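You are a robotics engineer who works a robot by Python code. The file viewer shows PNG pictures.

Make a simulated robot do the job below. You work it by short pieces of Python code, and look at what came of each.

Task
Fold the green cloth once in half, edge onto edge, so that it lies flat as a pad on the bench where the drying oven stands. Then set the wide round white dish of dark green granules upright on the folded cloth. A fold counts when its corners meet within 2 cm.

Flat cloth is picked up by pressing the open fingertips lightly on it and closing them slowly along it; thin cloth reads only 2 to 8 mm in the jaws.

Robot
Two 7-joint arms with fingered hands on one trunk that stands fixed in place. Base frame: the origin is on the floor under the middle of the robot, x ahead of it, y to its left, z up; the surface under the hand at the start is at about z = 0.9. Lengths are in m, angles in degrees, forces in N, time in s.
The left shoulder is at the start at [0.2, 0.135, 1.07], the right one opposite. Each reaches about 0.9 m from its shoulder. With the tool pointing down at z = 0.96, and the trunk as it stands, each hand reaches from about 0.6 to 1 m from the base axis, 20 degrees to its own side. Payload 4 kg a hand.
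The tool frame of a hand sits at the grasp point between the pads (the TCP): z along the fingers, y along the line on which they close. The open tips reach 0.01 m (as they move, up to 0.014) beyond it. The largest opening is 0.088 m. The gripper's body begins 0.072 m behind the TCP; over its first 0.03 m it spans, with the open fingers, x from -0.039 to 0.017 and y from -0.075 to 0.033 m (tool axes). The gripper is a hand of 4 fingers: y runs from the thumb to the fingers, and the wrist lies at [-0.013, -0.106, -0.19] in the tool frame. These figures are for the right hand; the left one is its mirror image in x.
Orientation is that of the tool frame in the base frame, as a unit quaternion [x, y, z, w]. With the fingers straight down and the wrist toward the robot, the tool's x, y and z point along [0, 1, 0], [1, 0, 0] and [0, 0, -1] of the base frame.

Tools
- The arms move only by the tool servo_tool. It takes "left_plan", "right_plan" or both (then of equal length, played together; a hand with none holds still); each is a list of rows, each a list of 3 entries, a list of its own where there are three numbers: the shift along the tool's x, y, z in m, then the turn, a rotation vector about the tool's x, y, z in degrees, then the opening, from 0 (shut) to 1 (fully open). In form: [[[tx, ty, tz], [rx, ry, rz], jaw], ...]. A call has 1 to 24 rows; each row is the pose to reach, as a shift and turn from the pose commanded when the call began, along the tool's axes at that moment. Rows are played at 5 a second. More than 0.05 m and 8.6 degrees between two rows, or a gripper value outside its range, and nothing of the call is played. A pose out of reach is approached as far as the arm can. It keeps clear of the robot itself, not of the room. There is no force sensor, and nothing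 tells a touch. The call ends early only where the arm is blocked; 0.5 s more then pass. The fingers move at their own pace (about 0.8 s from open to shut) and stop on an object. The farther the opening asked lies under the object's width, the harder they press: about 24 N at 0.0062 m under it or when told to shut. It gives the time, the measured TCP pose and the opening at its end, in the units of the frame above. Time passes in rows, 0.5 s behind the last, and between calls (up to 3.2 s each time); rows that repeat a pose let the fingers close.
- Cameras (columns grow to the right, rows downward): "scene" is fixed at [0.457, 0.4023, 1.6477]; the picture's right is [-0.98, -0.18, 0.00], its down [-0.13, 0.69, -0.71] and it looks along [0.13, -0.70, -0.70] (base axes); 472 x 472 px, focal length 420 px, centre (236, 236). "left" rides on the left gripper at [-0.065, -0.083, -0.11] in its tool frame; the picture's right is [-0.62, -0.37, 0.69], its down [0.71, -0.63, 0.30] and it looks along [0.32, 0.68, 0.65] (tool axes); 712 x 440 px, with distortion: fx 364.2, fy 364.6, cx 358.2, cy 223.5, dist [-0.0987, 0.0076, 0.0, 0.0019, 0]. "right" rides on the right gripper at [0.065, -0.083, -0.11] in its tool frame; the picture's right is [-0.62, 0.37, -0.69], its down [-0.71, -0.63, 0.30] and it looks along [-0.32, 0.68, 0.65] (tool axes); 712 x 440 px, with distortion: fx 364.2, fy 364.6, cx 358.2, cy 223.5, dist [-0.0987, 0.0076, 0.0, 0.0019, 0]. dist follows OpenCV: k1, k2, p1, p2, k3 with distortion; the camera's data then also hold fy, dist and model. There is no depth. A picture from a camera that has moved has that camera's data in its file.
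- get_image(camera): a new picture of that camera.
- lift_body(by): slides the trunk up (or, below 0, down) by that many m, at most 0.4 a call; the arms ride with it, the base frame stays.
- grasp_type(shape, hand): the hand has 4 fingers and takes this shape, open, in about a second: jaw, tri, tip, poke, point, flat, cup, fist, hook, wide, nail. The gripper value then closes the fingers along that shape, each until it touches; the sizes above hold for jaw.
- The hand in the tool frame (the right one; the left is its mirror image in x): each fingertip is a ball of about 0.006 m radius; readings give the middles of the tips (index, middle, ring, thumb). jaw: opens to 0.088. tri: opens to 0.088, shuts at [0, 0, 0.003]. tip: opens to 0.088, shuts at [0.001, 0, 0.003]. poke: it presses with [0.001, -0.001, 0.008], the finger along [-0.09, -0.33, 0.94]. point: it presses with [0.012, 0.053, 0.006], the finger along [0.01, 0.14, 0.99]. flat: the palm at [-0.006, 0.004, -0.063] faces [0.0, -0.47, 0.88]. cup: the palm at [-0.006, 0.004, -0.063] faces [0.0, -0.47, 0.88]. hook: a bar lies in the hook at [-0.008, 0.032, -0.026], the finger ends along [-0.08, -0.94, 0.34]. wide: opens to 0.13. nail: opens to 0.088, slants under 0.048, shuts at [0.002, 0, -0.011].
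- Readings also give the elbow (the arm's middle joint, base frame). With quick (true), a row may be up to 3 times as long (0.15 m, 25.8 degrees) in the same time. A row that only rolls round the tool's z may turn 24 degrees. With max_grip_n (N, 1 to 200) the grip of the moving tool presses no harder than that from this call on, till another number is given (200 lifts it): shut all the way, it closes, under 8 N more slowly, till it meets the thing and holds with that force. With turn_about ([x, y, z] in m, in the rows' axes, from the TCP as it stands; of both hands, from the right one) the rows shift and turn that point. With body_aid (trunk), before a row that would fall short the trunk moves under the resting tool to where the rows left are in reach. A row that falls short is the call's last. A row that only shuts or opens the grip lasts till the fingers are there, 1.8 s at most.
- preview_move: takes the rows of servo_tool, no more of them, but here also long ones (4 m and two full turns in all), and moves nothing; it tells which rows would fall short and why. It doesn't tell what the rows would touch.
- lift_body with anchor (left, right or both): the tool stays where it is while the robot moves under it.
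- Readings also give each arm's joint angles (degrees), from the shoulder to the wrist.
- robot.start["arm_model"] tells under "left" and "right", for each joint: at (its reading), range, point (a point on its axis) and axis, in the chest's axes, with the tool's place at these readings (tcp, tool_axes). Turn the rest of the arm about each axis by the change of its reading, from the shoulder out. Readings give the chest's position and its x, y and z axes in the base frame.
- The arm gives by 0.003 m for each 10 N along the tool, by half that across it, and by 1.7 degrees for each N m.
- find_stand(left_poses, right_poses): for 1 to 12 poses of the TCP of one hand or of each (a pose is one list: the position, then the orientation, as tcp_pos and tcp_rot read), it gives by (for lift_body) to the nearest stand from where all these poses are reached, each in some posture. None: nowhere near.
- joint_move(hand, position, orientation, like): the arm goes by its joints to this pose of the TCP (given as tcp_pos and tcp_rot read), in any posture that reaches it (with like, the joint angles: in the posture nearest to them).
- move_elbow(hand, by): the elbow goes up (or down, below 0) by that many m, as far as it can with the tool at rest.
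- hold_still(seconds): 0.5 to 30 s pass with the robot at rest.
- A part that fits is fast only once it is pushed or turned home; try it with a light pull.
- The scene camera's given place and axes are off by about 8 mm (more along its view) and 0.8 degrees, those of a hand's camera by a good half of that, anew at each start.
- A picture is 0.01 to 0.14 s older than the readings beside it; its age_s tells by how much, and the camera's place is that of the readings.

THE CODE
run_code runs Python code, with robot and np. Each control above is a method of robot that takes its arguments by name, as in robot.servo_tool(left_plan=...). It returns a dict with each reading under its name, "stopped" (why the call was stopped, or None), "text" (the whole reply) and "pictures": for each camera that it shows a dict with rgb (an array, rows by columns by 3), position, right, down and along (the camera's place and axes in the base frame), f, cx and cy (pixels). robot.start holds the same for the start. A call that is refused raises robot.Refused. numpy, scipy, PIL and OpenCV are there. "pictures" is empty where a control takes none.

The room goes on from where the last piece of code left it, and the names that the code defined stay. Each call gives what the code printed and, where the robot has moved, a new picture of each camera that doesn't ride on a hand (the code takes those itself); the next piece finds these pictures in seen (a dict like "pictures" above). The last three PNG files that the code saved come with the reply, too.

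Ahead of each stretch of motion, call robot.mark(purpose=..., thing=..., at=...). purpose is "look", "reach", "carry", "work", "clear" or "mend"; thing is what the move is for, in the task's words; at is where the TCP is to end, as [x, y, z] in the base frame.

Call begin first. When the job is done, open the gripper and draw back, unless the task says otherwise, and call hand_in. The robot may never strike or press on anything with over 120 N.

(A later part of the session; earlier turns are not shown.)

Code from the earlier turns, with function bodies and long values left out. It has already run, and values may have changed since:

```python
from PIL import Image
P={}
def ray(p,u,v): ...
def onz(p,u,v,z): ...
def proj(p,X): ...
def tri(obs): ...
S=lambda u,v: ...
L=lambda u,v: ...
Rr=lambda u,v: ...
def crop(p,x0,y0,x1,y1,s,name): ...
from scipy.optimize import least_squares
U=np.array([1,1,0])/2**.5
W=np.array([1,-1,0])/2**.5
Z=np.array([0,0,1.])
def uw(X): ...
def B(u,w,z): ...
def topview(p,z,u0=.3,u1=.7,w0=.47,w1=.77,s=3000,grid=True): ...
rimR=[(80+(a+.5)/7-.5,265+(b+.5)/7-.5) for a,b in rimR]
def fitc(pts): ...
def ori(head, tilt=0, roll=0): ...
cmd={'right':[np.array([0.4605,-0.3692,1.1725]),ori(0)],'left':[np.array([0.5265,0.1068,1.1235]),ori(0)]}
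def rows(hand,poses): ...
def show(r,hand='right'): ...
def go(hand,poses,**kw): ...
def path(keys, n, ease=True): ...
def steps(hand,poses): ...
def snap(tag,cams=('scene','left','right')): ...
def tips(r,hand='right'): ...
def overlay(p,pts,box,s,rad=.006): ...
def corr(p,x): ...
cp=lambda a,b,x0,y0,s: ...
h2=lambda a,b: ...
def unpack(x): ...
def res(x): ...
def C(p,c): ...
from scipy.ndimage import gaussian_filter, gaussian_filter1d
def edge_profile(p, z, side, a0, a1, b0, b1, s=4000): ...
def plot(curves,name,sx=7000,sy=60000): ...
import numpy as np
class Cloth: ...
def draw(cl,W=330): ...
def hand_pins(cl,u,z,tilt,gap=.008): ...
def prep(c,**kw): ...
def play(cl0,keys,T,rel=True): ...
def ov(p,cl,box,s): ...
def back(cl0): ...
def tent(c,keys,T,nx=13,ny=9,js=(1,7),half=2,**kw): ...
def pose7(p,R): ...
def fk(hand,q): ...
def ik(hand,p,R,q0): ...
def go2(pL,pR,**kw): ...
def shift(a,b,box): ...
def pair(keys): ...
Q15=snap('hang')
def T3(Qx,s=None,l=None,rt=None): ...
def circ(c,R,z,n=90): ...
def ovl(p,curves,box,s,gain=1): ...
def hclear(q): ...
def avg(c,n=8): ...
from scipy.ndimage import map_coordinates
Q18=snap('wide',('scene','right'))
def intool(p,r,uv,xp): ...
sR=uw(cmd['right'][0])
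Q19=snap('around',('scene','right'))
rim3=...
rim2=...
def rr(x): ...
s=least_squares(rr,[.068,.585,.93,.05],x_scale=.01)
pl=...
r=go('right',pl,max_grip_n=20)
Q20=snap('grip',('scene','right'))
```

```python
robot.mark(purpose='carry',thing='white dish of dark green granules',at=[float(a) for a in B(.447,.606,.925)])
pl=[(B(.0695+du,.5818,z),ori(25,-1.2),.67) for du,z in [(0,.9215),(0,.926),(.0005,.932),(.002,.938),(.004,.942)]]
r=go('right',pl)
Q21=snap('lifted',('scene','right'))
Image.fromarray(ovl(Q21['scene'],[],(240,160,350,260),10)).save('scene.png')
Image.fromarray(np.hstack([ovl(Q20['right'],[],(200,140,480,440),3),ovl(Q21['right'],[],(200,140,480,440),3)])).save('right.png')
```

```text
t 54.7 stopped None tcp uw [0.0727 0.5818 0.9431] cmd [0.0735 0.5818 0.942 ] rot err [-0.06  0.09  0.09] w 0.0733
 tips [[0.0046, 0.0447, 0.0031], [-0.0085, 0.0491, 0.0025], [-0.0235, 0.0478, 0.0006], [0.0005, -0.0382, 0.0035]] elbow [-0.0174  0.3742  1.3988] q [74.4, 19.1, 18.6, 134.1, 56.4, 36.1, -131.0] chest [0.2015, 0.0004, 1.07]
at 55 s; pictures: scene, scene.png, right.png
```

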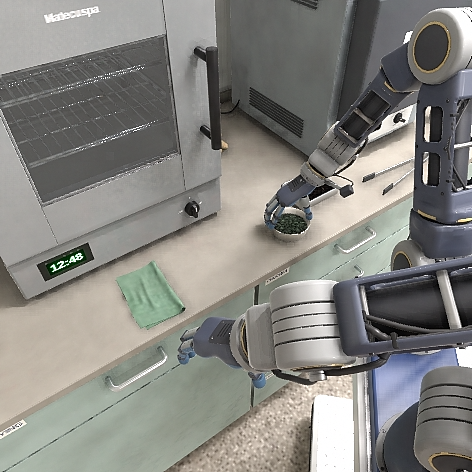

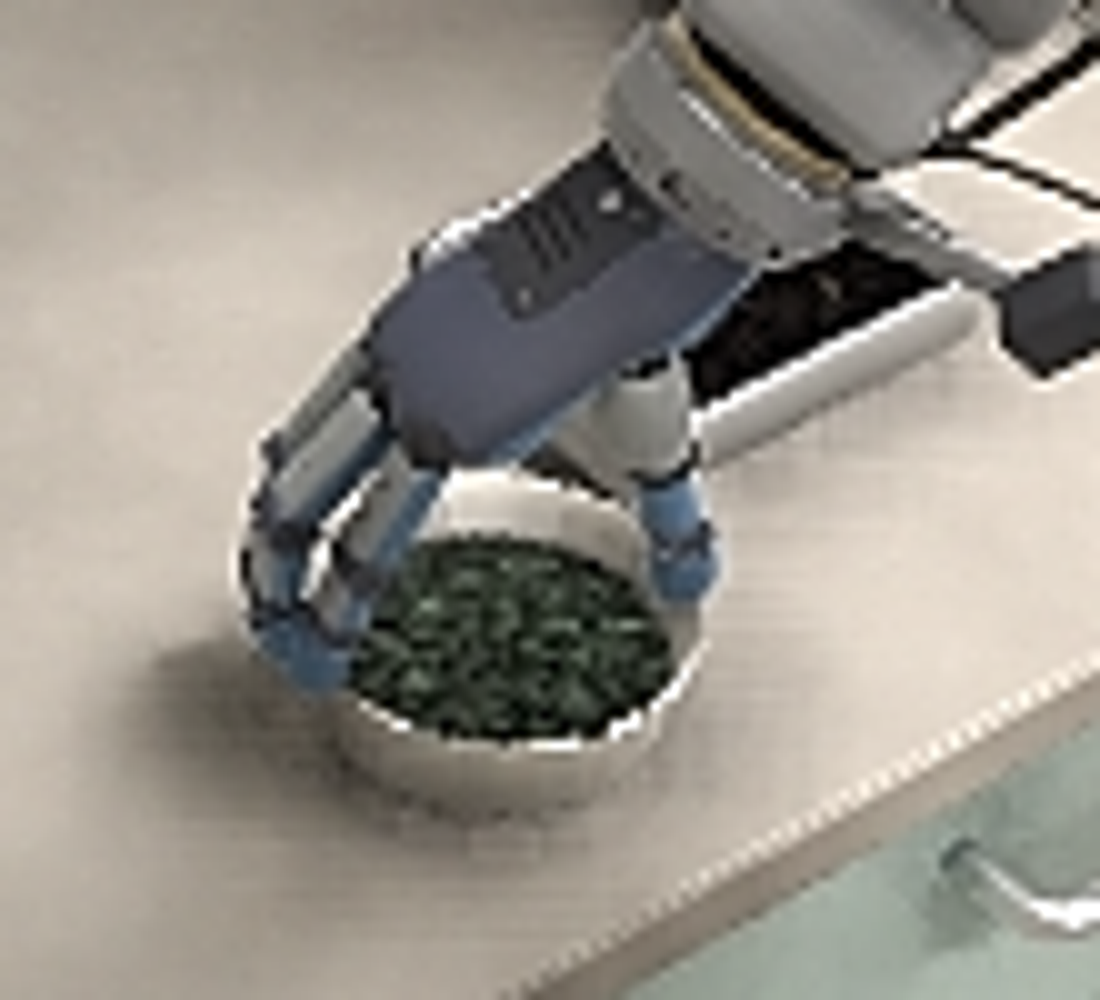

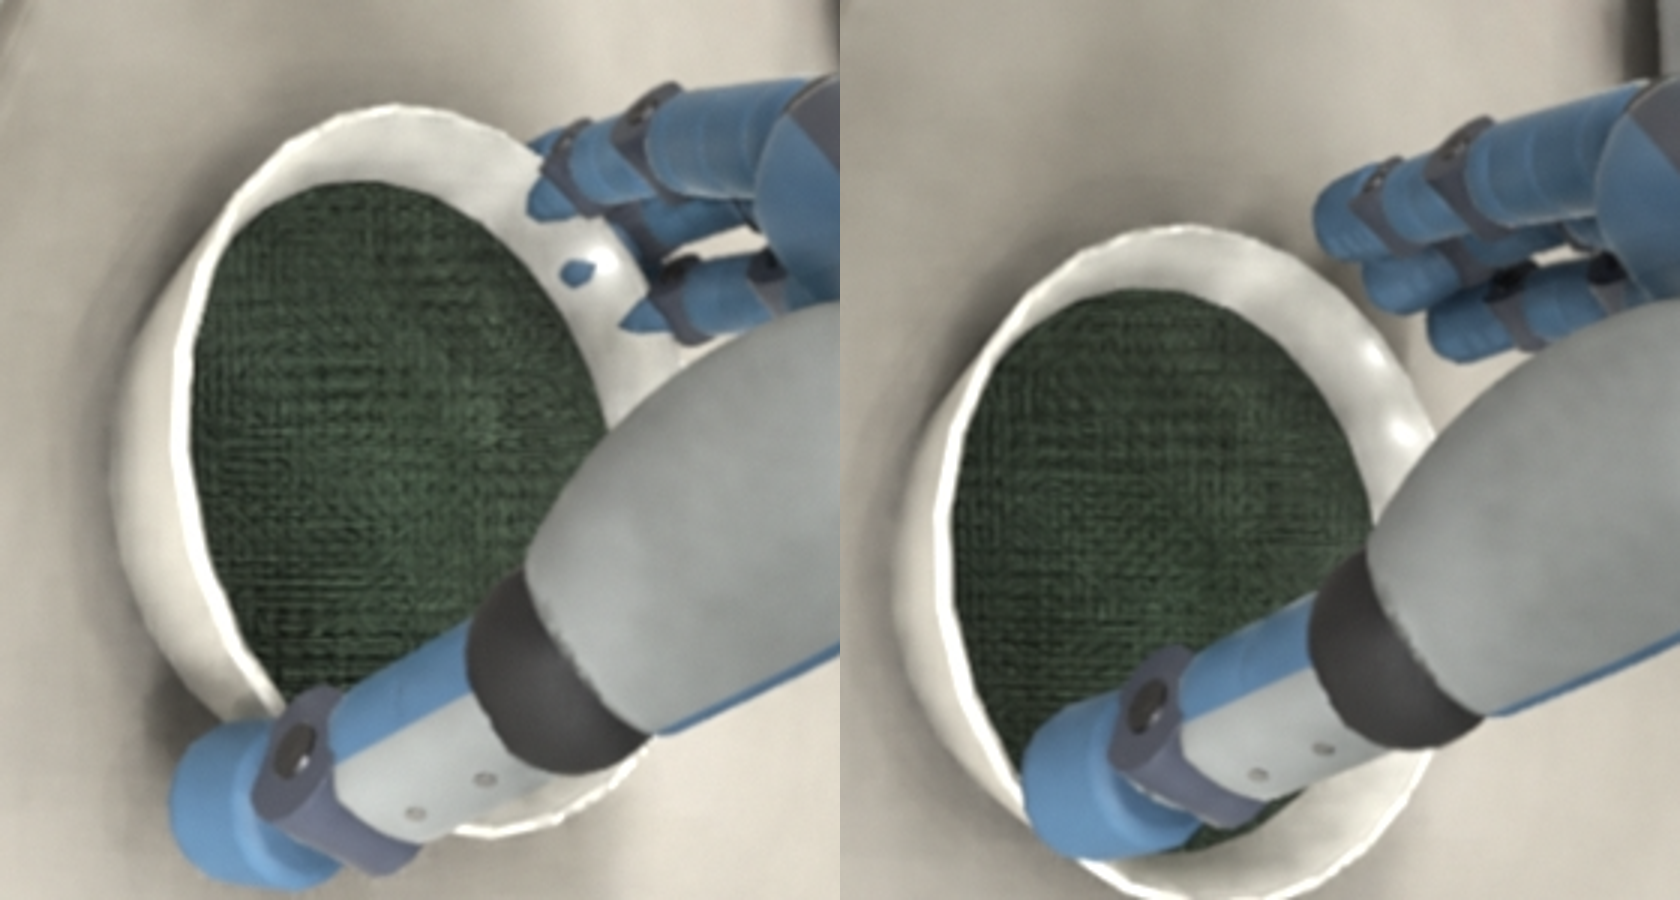

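```python
def rimfit(p,pts_,z=.929):
    X=[onz(C(p,'right'),*q,z) for q in pts_]; x,e=fitc(X); return uw([*x[:2],z]),x[2],e
c3=lambda a,b:cp(a-840,b,200,140,3)
rim4=[c3(*q) for q in [(1185,224),(1100,245),(1030,297),(975,375),(938,480),(935,560),(955,680),(1000,790),(1110,885),(1260,245),(1330,295),(1400,380),(1430,432),(1390,830),(1330,885)]]
gr4=[c3(*q) for q in [(1160,289),(1090,303),(1230,303),(1290,348),(1340,425),(1370,515)]]
dc,Rr_,e=rimfit(Q21['right'],rim4); print(dc,Rr_,e)
for z in (.912,.914,.916,.918,.92):
    X=np.array([uw(onz(C(Q21['right'],'right'),*q,z)) for q in gr4]); print(z,np.linalg.norm(X[:,:2]-dc[:2],axis=1).round(4),'wall outer',round(.0494-(.929-z)*.26,4))
gr0=[cp(*q,80,265,7) for q in [(520,182),(700,235),(820,400),(840,500),(790,680),(640,830),(480,862),(300,815),(185,680),(152,530),(200,360),(340,225)]]
gr2=[h2(*q) for q in [(485,544),(560,570),(605,630),(621,690),(410,570),(360,620),(337,700),(360,800),(420,855),(480,868)]]
for z in (.912,.914,.916,.918,.92): print(z,rimfit(P['right'],gr0,z),rimfit(Q18['right'],gr2,z))
Image.fromarray(np.hstack([ovl(Q15['scene'],[],(255,190,335,260),9),ovl(Q21['scene'],[],(255,190,335,260),9)])).save('a.png')
Image.fromarray(Q21['right']['rgb']).resize((1424,880),Image.LANCZOS).save('b.png')
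```

```text
[0.0649 0.5901 0.929 ] 0.04903585722373631 0.0012324251125555852
0.912 [0.0448 0.0431 0.0468 0.0471 0.0461 0.0457] wall outer 0.045
0.914 [0.0441 0.0429 0.0455 0.0454 0.0441 0.0436] wall outer 0.0455
0.916 [0.0434 0.0427 0.0443 0.0438 0.0421 0.0414] wall outer 0.046
0.918 [0.0428 0.0426 0.0432 0.0422 0.0402 0.0393] wall outer 0.0465
0.92 [0.0422 0.0425 0.042  0.0406 0.0382 0.0372] wall outer 0.0471
0.912 (array([0.068 , 0.5852, 0.912 ]), np.float64(0.043907243619030596), np.float64(0.0008342639139689717)) (array([0.0693, 0.5855, 0.912 ]), np.float64(0.04351482935326958), np.float64(0.0005237409982933941))
0.914 (array([0.0679, 0.5846, 0.914 ]), np.float64(0.043671643153222243), np.float64(0.0008297873639418474)) (array([0.0689, 0.5846, 0.914 ]), np.float64(0.043066284743918305), np.float64(0.0005183423513221846))
0.916 (array([0.0678, 0.5841, 0.916 ]), np.float64(0.04343604268741077), np.float64(0.000825310813848408)) (array([0.0685, 0.5836, 0.916 ]), np.float64(0.04261774013455916), np.float64(0.0005129437043862317))
0.918 (array([0.0678, 0.5835, 0.918 ]), np.float64(0.043200442221603935), np.float64(0.0008208342638611824)) (array([0.0681, 0.5826, 0.918 ]), np.float64(0.04216919552521456), np.float64(0.0005075450573993959))
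0.92 (array([0.0677, 0.583 , 0.92  ]), np.float64(0.042964841755794174), np.float64(0.000816357713907527)) (array([0.0677, 0.5816, 0.92  ]), np.float64(0.04172065091587699), np.float64(0.0005021464103752427))
at 55 s; pictures: a.png, b.png
```

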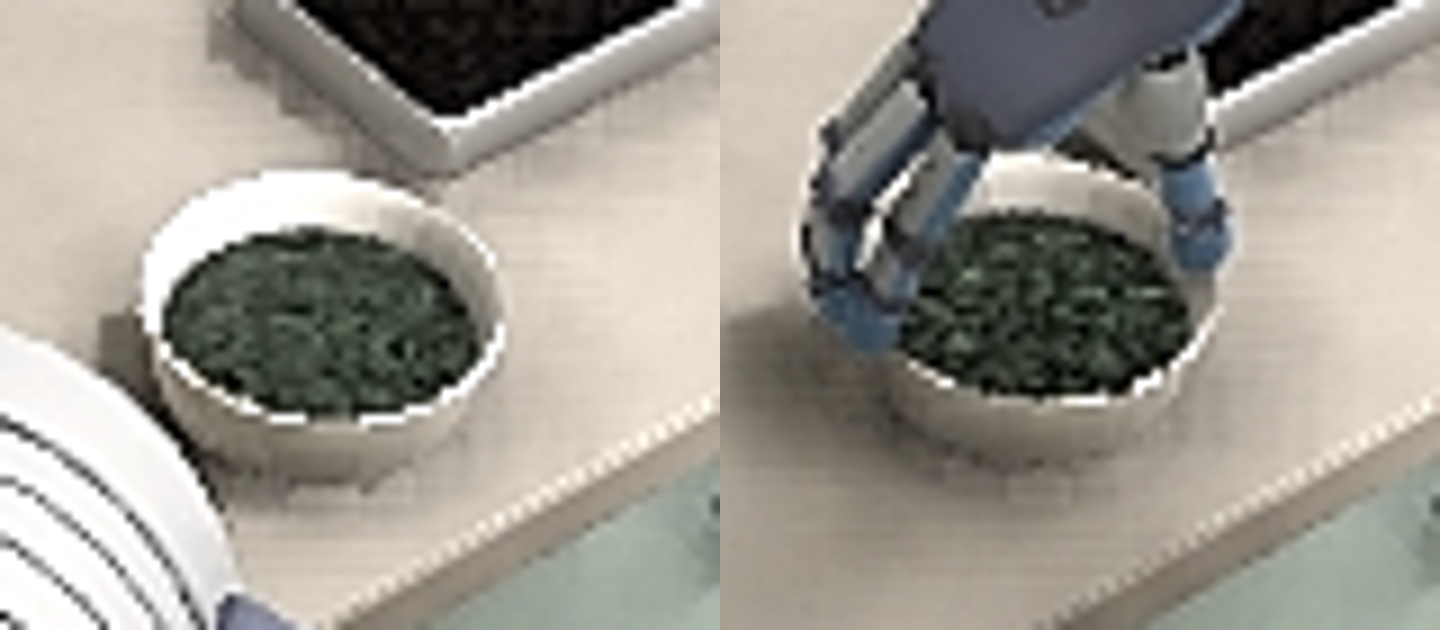

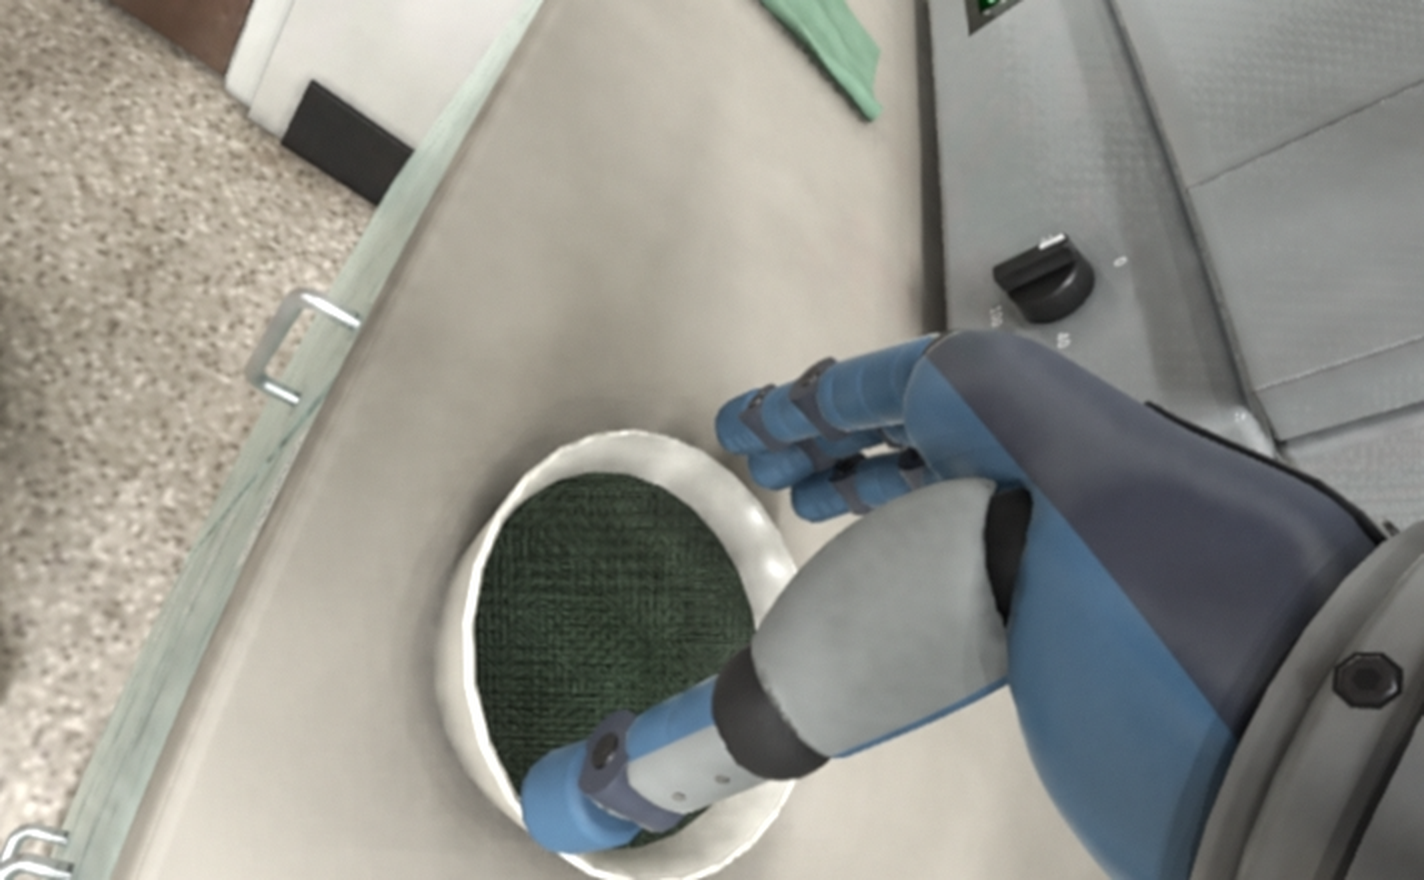

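```python
sR=uw(cmd['right'][0]); TI=-24
pl=path([(*sR,25,-1.2,0,.67),(.092,.585,.954,35,-12,0,.40),(.1125,.589,.947,45,TI,0,.19),(.1135,.589,.9245,45,TI,0,.19)],9)
carry=path([(.11,.589,.923,45,TI,0,0),(.112,.587,.95,45,TI,0,0),(.20,.568,.962,45,TI,0,0),(.35,.58,.962,45,TI,0,0),(.49,.606,.95,45,TI,0,0),(.492,.607,.928,45,TI,0,0)],14)
print(steps('right',pl))
print(robot.preview_move(right_plan=rows('right',pl+carry))['text'])
q=np.array(r['right_joint angles'],float)
for p,R,j in pl+carry:
    q,e=ik('right',p,R,q); print(q.round(0),round(e,2),round(hclear(q),3),uw(fk('right',q)[2][5]).round(3))
```

```text
(np.float64(0.013605355939111474), np.float64(6.1130714512308))
every row is in reach
right fingertips at the last pose, as now bent (base frame): [[0.803, -0.048, 0.907], [0.814, -0.057, 0.906], [0.825, -0.066, 0.908], [0.745, -0.113, 0.946]]
[  72.   19.   18.  133.   53.   36. -127.] 0.0 0.261 [-0.019  0.564  1.14 ]
[  68.   18.   17.  131.   46.   36. -121.] 0.0 0.241 [-0.002  0.573  1.151]
[  64.   17.   16.  130.   39.   37. -115.] 0.0 0.221 [0.016 0.582 1.159]
[  59.   17.   14.  128.   33.   36. -109.] 0.0 0.2 [0.036 0.589 1.163]
[  54.   18.   13.  127.   25.   36. -103.] 0.0 0.174 [0.061 0.596 1.166]
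[ 49.  18.  11. 126.  19.  36. -97.] 0.0 0.153 [0.084 0.6   1.166]
[ 47.  19.  10. 125.  17.  35. -95.] 0.0 0.144 [0.093 0.602 1.163]
[ 47.  21.  11. 126.  17.  33. -96.] 0.0 0.144 [0.094 0.602 1.149]
[ 47.  22.  11. 126.  17.  32. -96.] 0.0 0.144 [0.094 0.602 1.141]
[ 47.  20.  10. 126.  17.  34. -96.] 0.0 0.146 [0.091 0.601 1.156]
[ 46.  18.  11. 126.  16.  36. -94.] 0.0 0.143 [0.097 0.597 1.17 ]
[ 41.  16.  12. 126.  16.  36. -88.] 0.0 0.123 [0.133 0.587 1.176]
[ 35.  17.  12. 124.  15.  35. -80.] 0.0 0.106 [0.177 0.581 1.178]
[ 30.  19.  13. 121.  13.  35. -74.] 0.0 0.099 [0.213 0.581 1.178]
[ 25.  21.  12. 118.  12.  35. -68.] 0.0 0.103 [0.25  0.584 1.178]
[ 20.  24.  11. 113.  10.  36. -62.] 0.0 0.118 [0.287 0.588 1.178]
[ 15.  27.  11. 107.   9.  38. -58.] 0.0 0.14 [0.323 0.592 1.178]
[ 11.  31.  10. 101.   7.  40. -53.] 0.0 0.164 [0.364 0.597 1.178]
[  6.  36.   9.  91.   6.  44. -49.] 0.0 0.185 [0.409 0.605 1.176]
[  3.  41.   8.  82.   5.  47. -46.] 0.0 0.201 [0.449 0.613 1.173]
[  2.  44.   7.  77.   5.  49. -44.] 0.0 0.208 [0.468 0.618 1.168]
[  1.  46.   7.  77.   4.  48. -44.] 0.0 0.209 [0.472 0.619 1.157]
[  1.  47.   7.  77.   4.  47. -44.] 0.0 0.208 [0.472 0.62  1.144]
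at 55 s; pictures: scene
```

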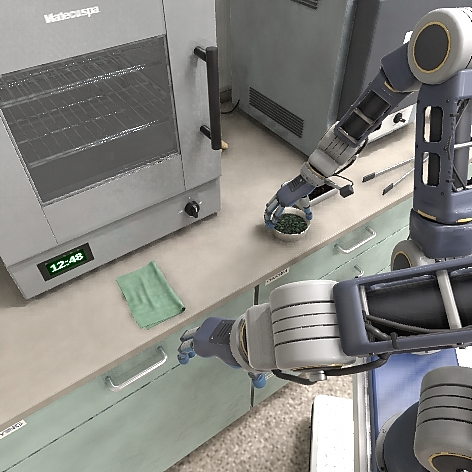

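```python
pl=path([(*sR,25,-1.2,0,.67),(.092,.585,.954,35,-12,0,.40),(.1125,.589,.947,45,TI,0,.19)],6,ease=False)+[(B(.1135,.589,z),ori(45,TI),.19) for z in (.938,.930,.924)]
robot.mark(purpose='mend',thing='white dish of dark green granules',at=[float(a) for a in B(.110,.589,.923)])
r=go('right',pl)
print([ (round(np.linalg.norm(uw(t)[:2]-dc[:2]),4),round(t[2],4)) for t in tips(r)])
Q22=snap('straddle',('scene','right'))
Image.fromarray(ovl(Q22['scene'],[],(225,160,335,260),10)).save('scene.png')
Image.fromarray(ovl(C(Q22['right'],'right'),[circ(dc,.0494,.929)],(0,0,712,440),2)).save('right.png')
```

```text
t 57.1 stopped None tcp uw [0.1137 0.5876 0.9246] cmd [0.1135 0.589  0.924 ] rot err [-0.1   0.08 -0.07] w 0.026
 tips [[0.0045, 0.0181, 0.0023], [-0.0083, 0.019, 0.0043], [-0.0231, 0.0186, -0.0005], [-0.0003, -0.0189, 0.0022]] elbow [0.047  0.4012 1.3938] q [47.7, 21.5, 11.5, 126.8, 17.1, 31.5, -96.7] chest [0.2016, 0.0004, 1.07]
[(np.float64(0.0648), np.float64(0.9152)), (np.float64(0.0647), np.float64(0.913)), (np.float64(0.0692), np.float64(0.9175)), (np.float64(0.0308), np.float64(0.9302))]
at 57 s; pictures: scene, scene.png, right.png
```

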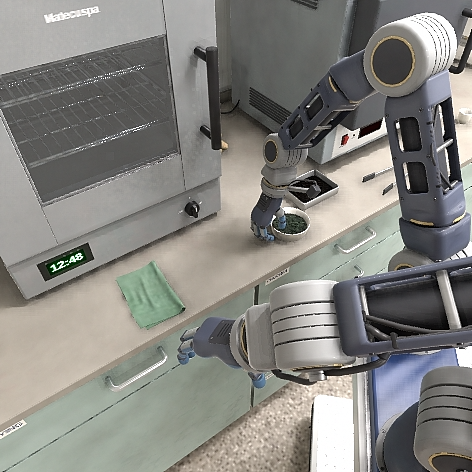

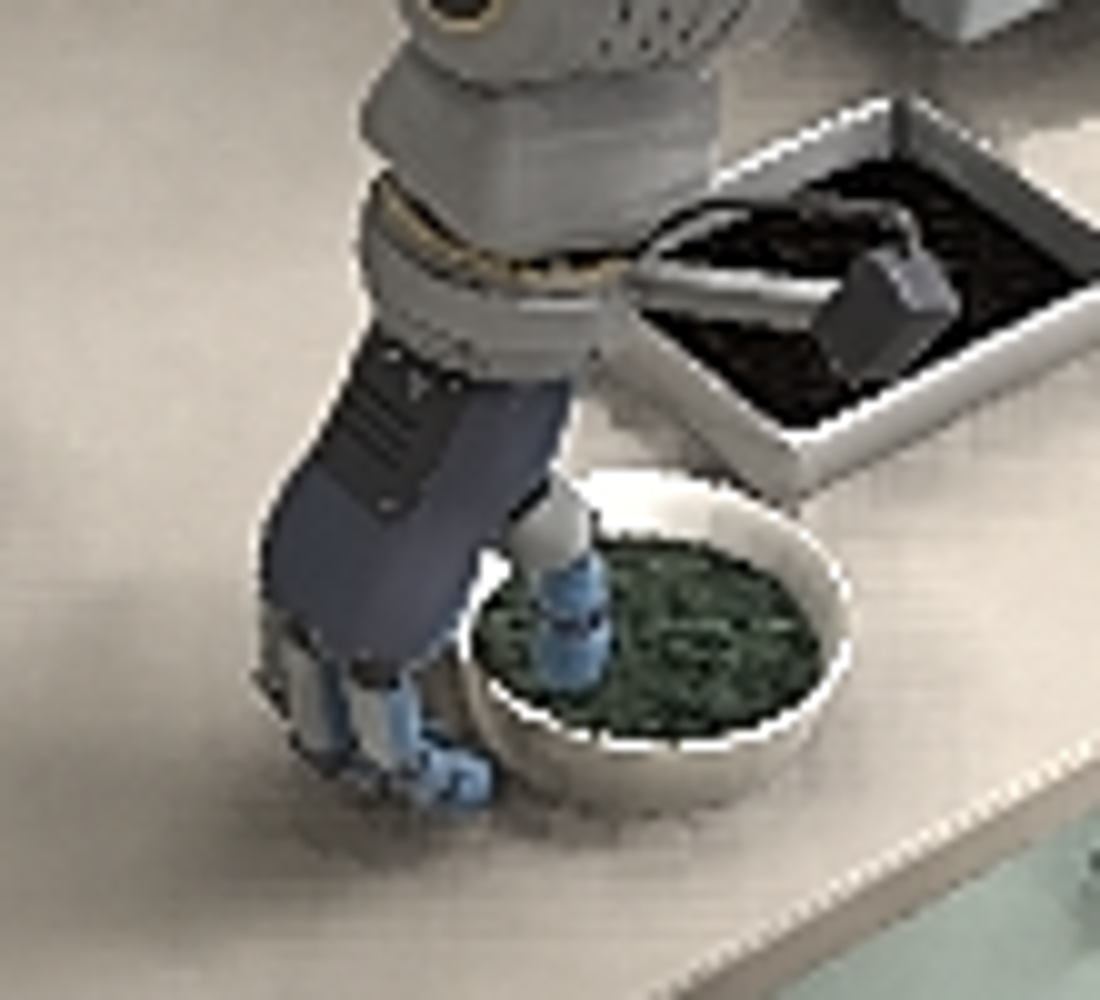

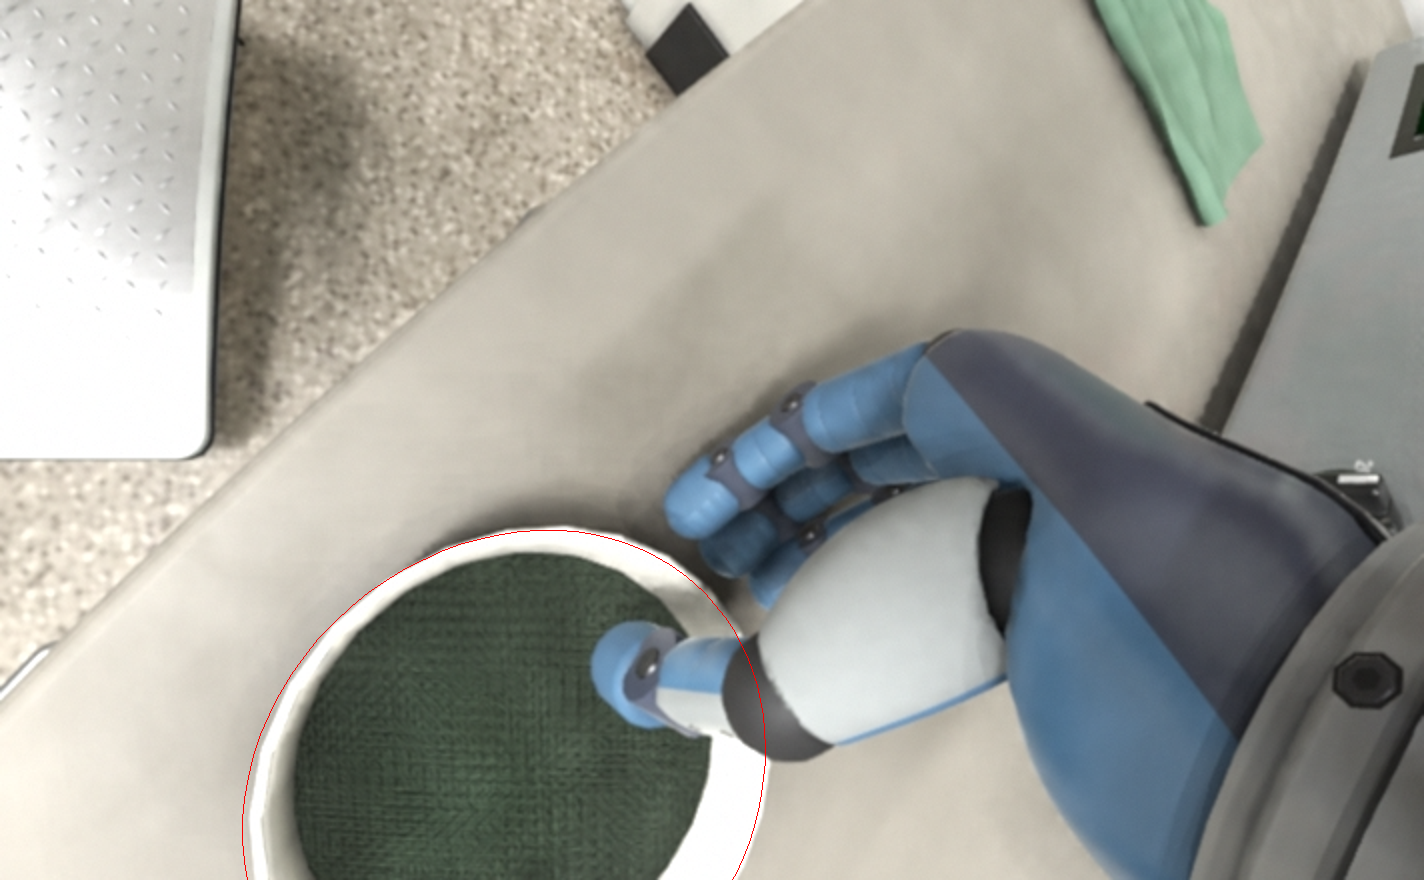

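```python
pl=[(B(u,.5895,z),ori(45,TI),j) for u,z,j in [(.112,.922,.15),(.111,.921,.11),(.111,.921,.07),(.111,.921,.03),(.111,.921,0),(.111,.921,0)]]
r=go('right',pl,max_grip_n=30)
print([ (round(np.linalg.norm(uw(t)[:2]-dc[:2]),4),round(t[2],4)) for t in tips(r)])
Q23=snap('rimgrip',('scene','right'))
Image.fromarray(ovl(Q23['scene'],[],(225,160,335,260),10)).save('scene.png')
Image.fromarray(ovl(C(Q23['right'],'right'),[circ(dc,.0494,.929)],(0,0,712,440),2)).save('right.png')
```

```text
t 59.1 stopped None tcp uw [0.1094 0.5885 0.9225] cmd [0.111  0.5895 0.921 ] rot err [-0.2   0.12 -0.08] w 0.0077
 tips [[0.0008, 0.0073, 0.0019], [-0.0091, 0.0074, 0.0019], [-0.0233, 0.0052, 0.0003], [-0.0002, -0.0023, -0.0005]] elbow [0.0457 0.4049 1.3906] q [48.3, 22.1, 11.7, 126.8, 17.3, 31.0, -97.5] chest [0.2016, 0.0004, 1.07]
[(np.float64(0.0505), np.float64(0.9178)), (np.float64(0.0511), np.float64(0.9178)), (np.float64(0.0538), np.float64(0.9201)), (np.float64(0.0427), np.float64(0.9239))]
at 59 s; pictures: scene, scene.png, right.png
```

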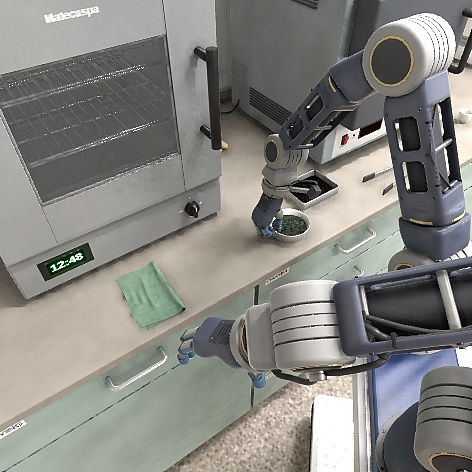

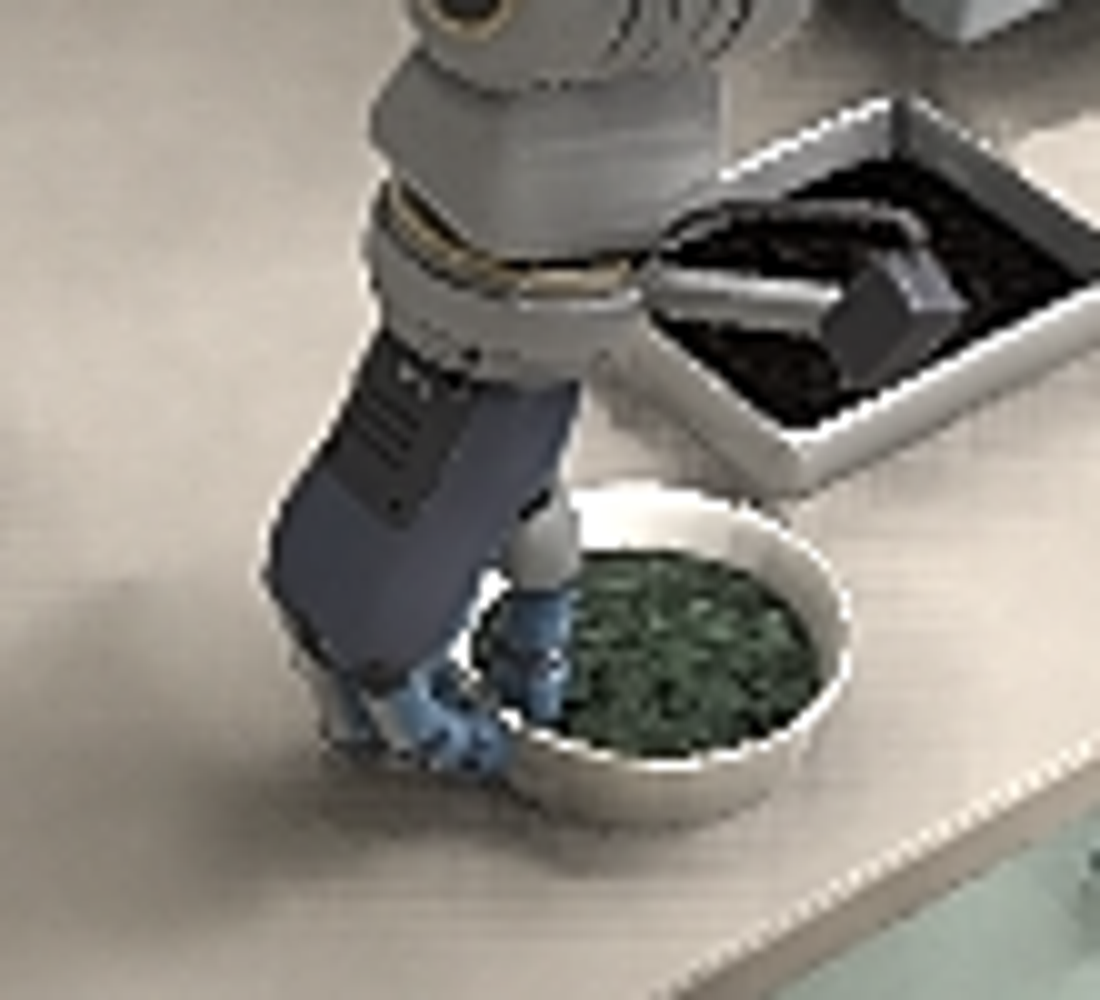

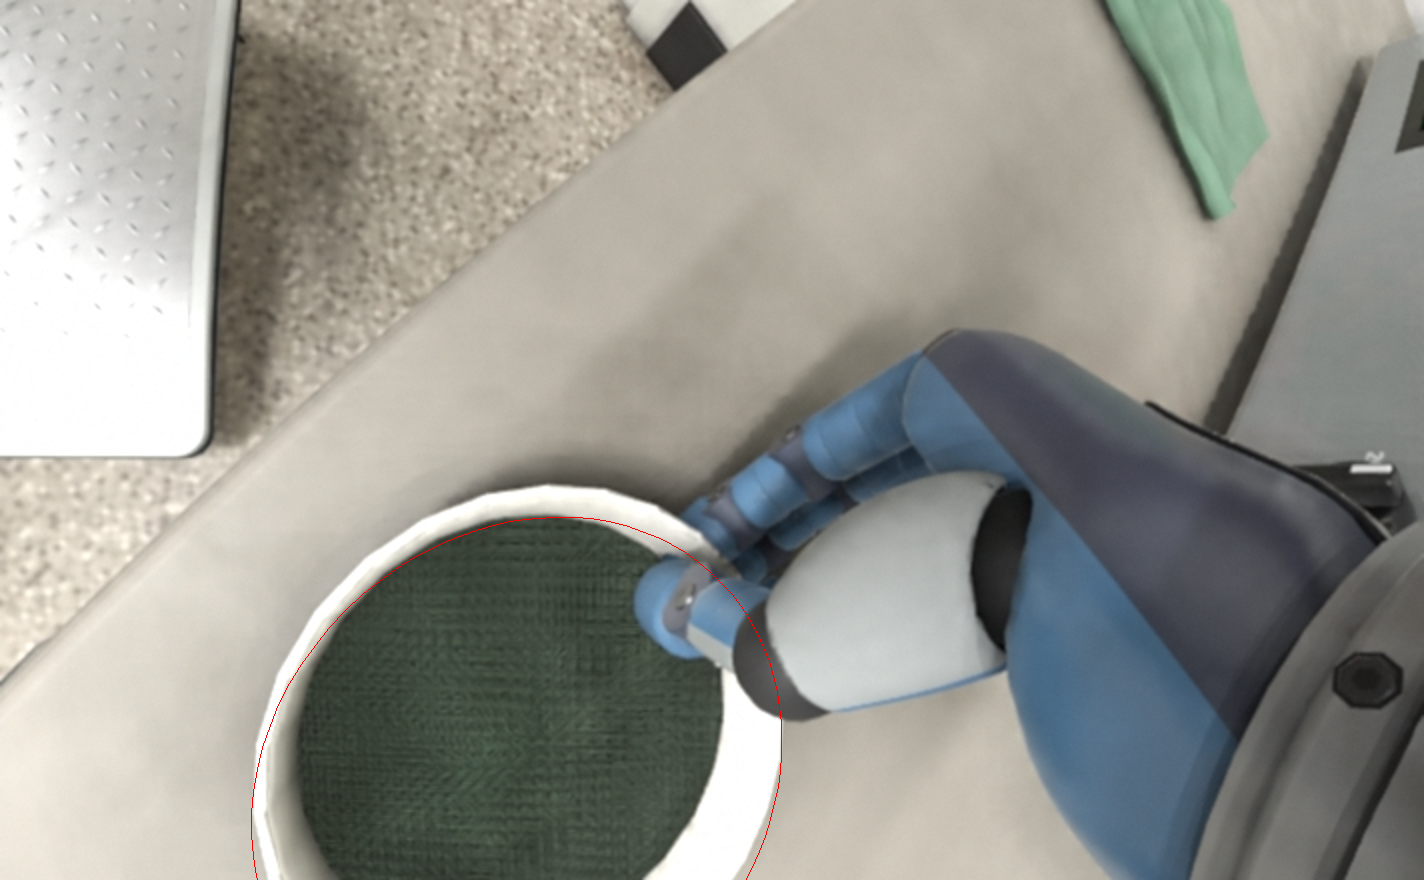

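```python
pl=[(B(.111,.5895,z),ori(45,TI),0) for z in (.923,.926,.930,.934,.937)]
robot.mark(purpose='carry',thing='white dish of dark green granules',at=[float(a) for a in B(.492,.61,.926)])
r=go('right',pl)
Q24=snap('lifted2',('scene','right'))
Image.fromarray(ovl(Q24['scene'],[],(225,160,335,260),10)).save('scene.png')
Image.fromarray(np.hstack([ovl(Q23['right'],[],(110,210,420,440),3),ovl(Q24['right'],[],(110,210,420,440),3)])).save('right.png')
```

```text
t 60.4 stopped None tcp uw [0.1106 0.5877 0.9384] cmd [0.111  0.5895 0.937 ] rot err [-0.24  0.02 -0.05] w 0.007
 tips [[0.0033, 0.008, 0.002], [-0.0091, 0.0068, 0.0027], [-0.0233, 0.0045, 0.0001], [0.001, -0.0028, 0.0001]] elbow [0.0453 0.3928 1.394 ] q [48.2, 19.9, 11.4, 126.2, 17.0, 33.7, -96.7] chest [0.2016, 0.0004, 1.07]
at 60 s; pictures: scene, scene.png, right.png
```

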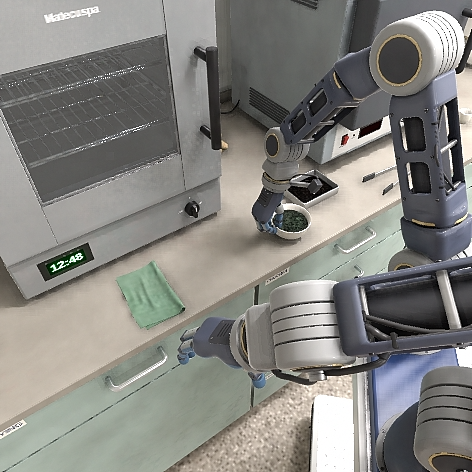

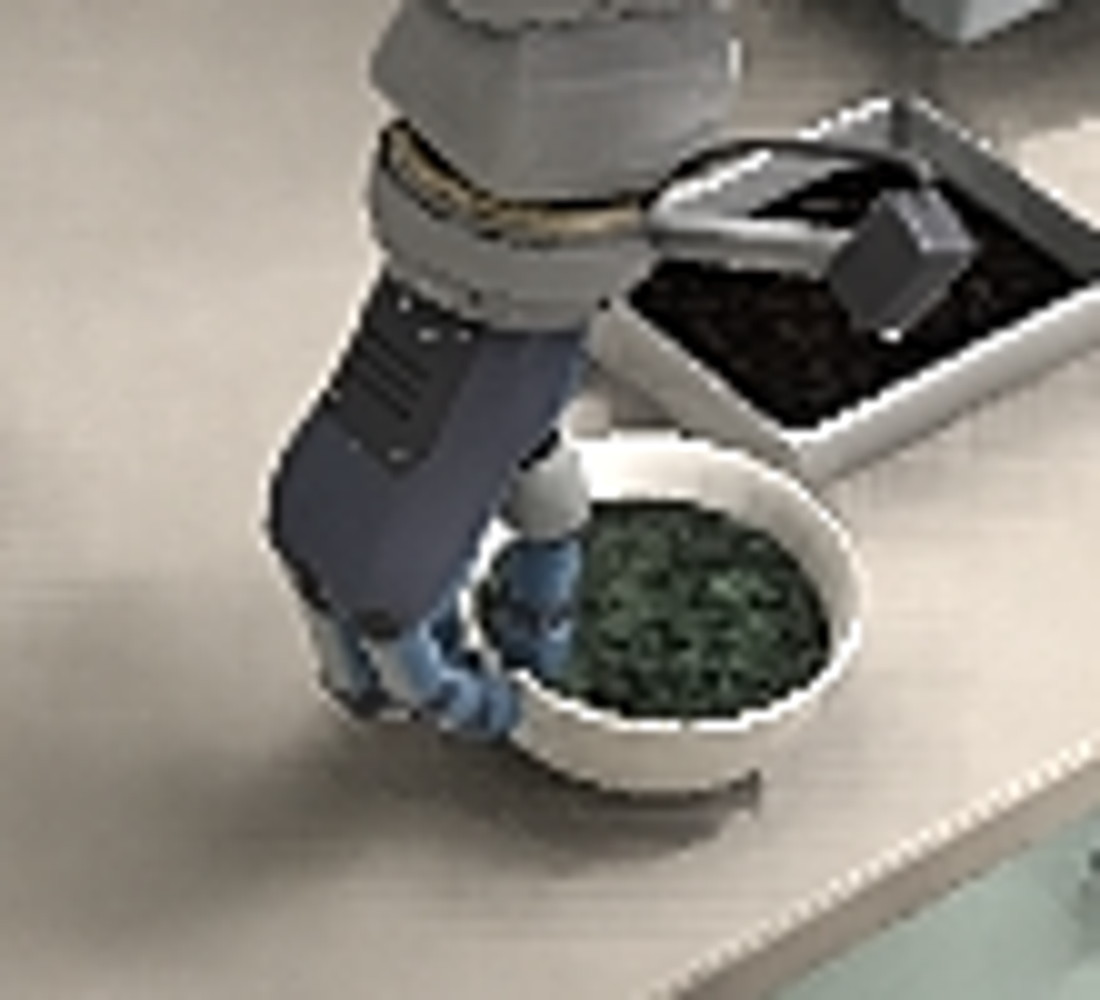

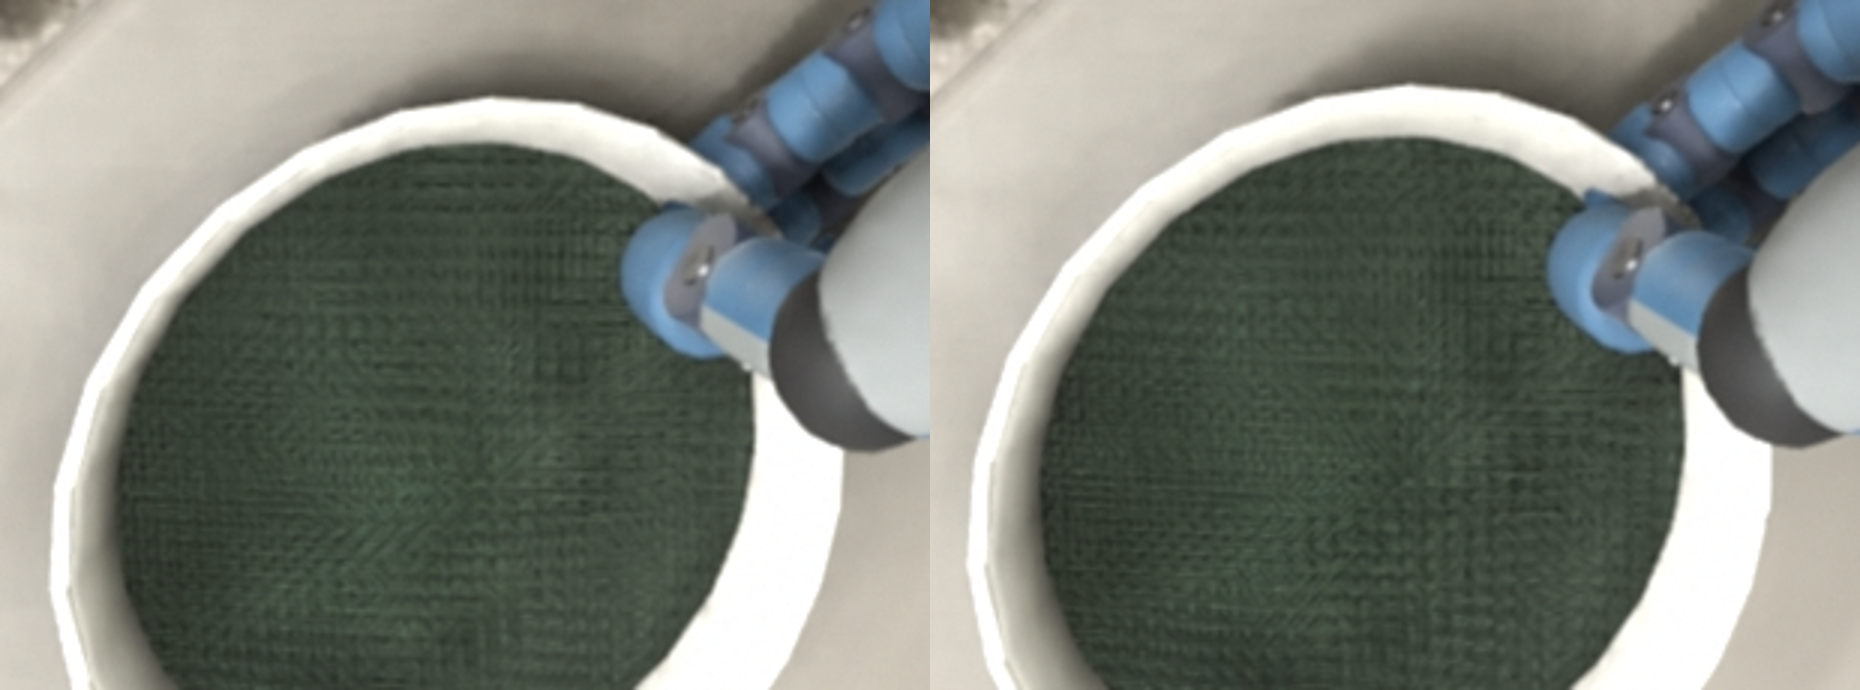

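```python
def edges(p,c0,R0):
    # granule outline and outer rim outline, along rays from c0
    g=p['rgb'].astype(float); gr=[];rm=[]
    for a_ in np.radians(np.arange(0,360,5)):
        d=np.array([np.cos(a_),np.sin(a_)]); rs=np.arange(R0*.7,R0*1.55,.25)
        xs,ys=c0[0]+rs*d[0],c0[1]+rs*d[1]
        v=np.array([map_coordinates(g[...,k],[ys,xs],order=1,mode='nearest') for k in range(3)]); m=v.mean(0)
        k=np.argmax((m>140)|(v[2]>v[0]+25))
        if k==0 or ys[k]>436 or (v[2,k:k+40]>v[0,k:k+40]+12).any(): continue
        gr.append((xs[k],ys[k])); dd=np.gradient(gaussian_filter1d(m,2)); wht=np.nonzero(m[k:k+150]>243)[0]
        if len(wht):
            kk=k+wht[-1]; k2=kk+np.argmin(dd[kk:kk+12])
            if ys[k2]<436 and kk<k+148 and xs[k2]<392 and not(xs[k2]>335 and ys[k2]<362): rm.append((xs[k2],ys[k2]))
    return gr,rm
def dishpose(p,gr,rm,x0):
    def f(x):
        n=U*np.tan(x[3])+W*np.tan(x[4])+Z; n/=np.linalg.norm(n); c=B(*x[:3]); out=[]
        for pts_,dz,R in [(rm,0,.0494),(gr,-.0138,.0429)]:
            cc=c+n*dz
            for q in pts_:
                o,d=ray(p,*q); X=o+d*((cc-o)@n)/(d@n); out.append(np.linalg.norm(X-cc)-R)
        return np.array(out)
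    s=least_squares(f,x0,x_scale=.01,loss='soft_l1',f_scale=.0005)
    return s.x[:3],np.degrees(s.x[3:]),np.median(np.abs(s.fun))
for nm,Qx,c0,z in [('straddle',Q22,(252,385),.929),('grip',Q23,(255,368),.929),('lifted',Q24,(254,364),.945)]:
    p=C(Qx['right'],'right'); gr,rm=edges(p,c0,106); print(nm,len(gr),len(rm),dishpose(p,gr,rm,[.066,.588,z,0,0]))
```

```text
straddle 41 37 (array([0.066 , 0.5893, 0.9341]), array([2.4651, 3.3952]), np.float64(0.0002448864133634751))
grip 45 38 (array([0.0688, 0.5854, 0.9342]), array([1.499 , 4.2053]), np.float64(0.00023271006934182104))
lifted 46 39 (array([0.0696, 0.5851, 0.9486]), array([2.5345, 0.9512]), np.float64(0.00023260152155190478))
at 60 s; pictures: none, as the robot has not moved
```

```python
sR=uw(cmd['right'][0])
pl=path([(*sR,45,TI,0,0),(.135,.581,.948,45,TI,0,0),(.215,.568,.955,45,TI,0,0),(.35,.588,.955,45,TI,0,0),(.465,.612,.949,45,TI,0,0),(.4895,.6145,.938,45,TI,0,0)],20)+[(B(.4905,.6145,z),ori(45,TI),0) for z in (.933,.9295,.927,.9255)]
print(steps('right',pl))
pv=robot.preview_move(right_plan=rows('right',pl))['text']; print(pv); assert pv.startswith('every row')
r=go('right',pl)
Q25=snap('set')
Image.fromarray(ovl(Q25['scene'],[],(90,225,210,340),9)).save('scene.png')
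Image.fromarray(ovl(Q25['left'],[],(400,0,560,150),7,1.6)).save('left.png')
p=C(Q25['right'],'right'); gr,rm=edges(p,(254,364),106); print(len(gr),len(rm),dishpose(p,gr,rm,[.449,.61,.935,0,0]))
```

```text
(np.float64(0.023612115452277784), np.float64(0.0))
every row is in reach
right fingertips at the last pose, as now bent (base frame): [[0.783, -0.081, 0.921], [0.791, -0.091, 0.921], [0.8, -0.102, 0.924], [0.778, -0.089, 0.927]]
t 65.7 stopped None tcp uw [0.4912 0.6139 0.926 ] cmd [0.4905 0.6145 0.9255] rot err [-0.24  0.02 -0.05] w 0.0037
 tips [[0.0063, 0.0069, 0.003], [-0.0091, 0.0068, 0.0027], [-0.0227, 0.0018, -0.0004], [0.001, -0.0038, 0.0013]] elbow [0.2436 0.445  1.2899] q [2.6, 46.9, 8.4, 77.0, 3.9, 46.5, -44.9] chest [0.2019, 0.0006, 1.07]
47 34 (array([0.4479, 0.6099, 0.9386]), array([1.6849, 5.0949]), np.float64(0.0003170702053078775))
at 66 s; pictures: scene, right.png, scene.png, left.png
```

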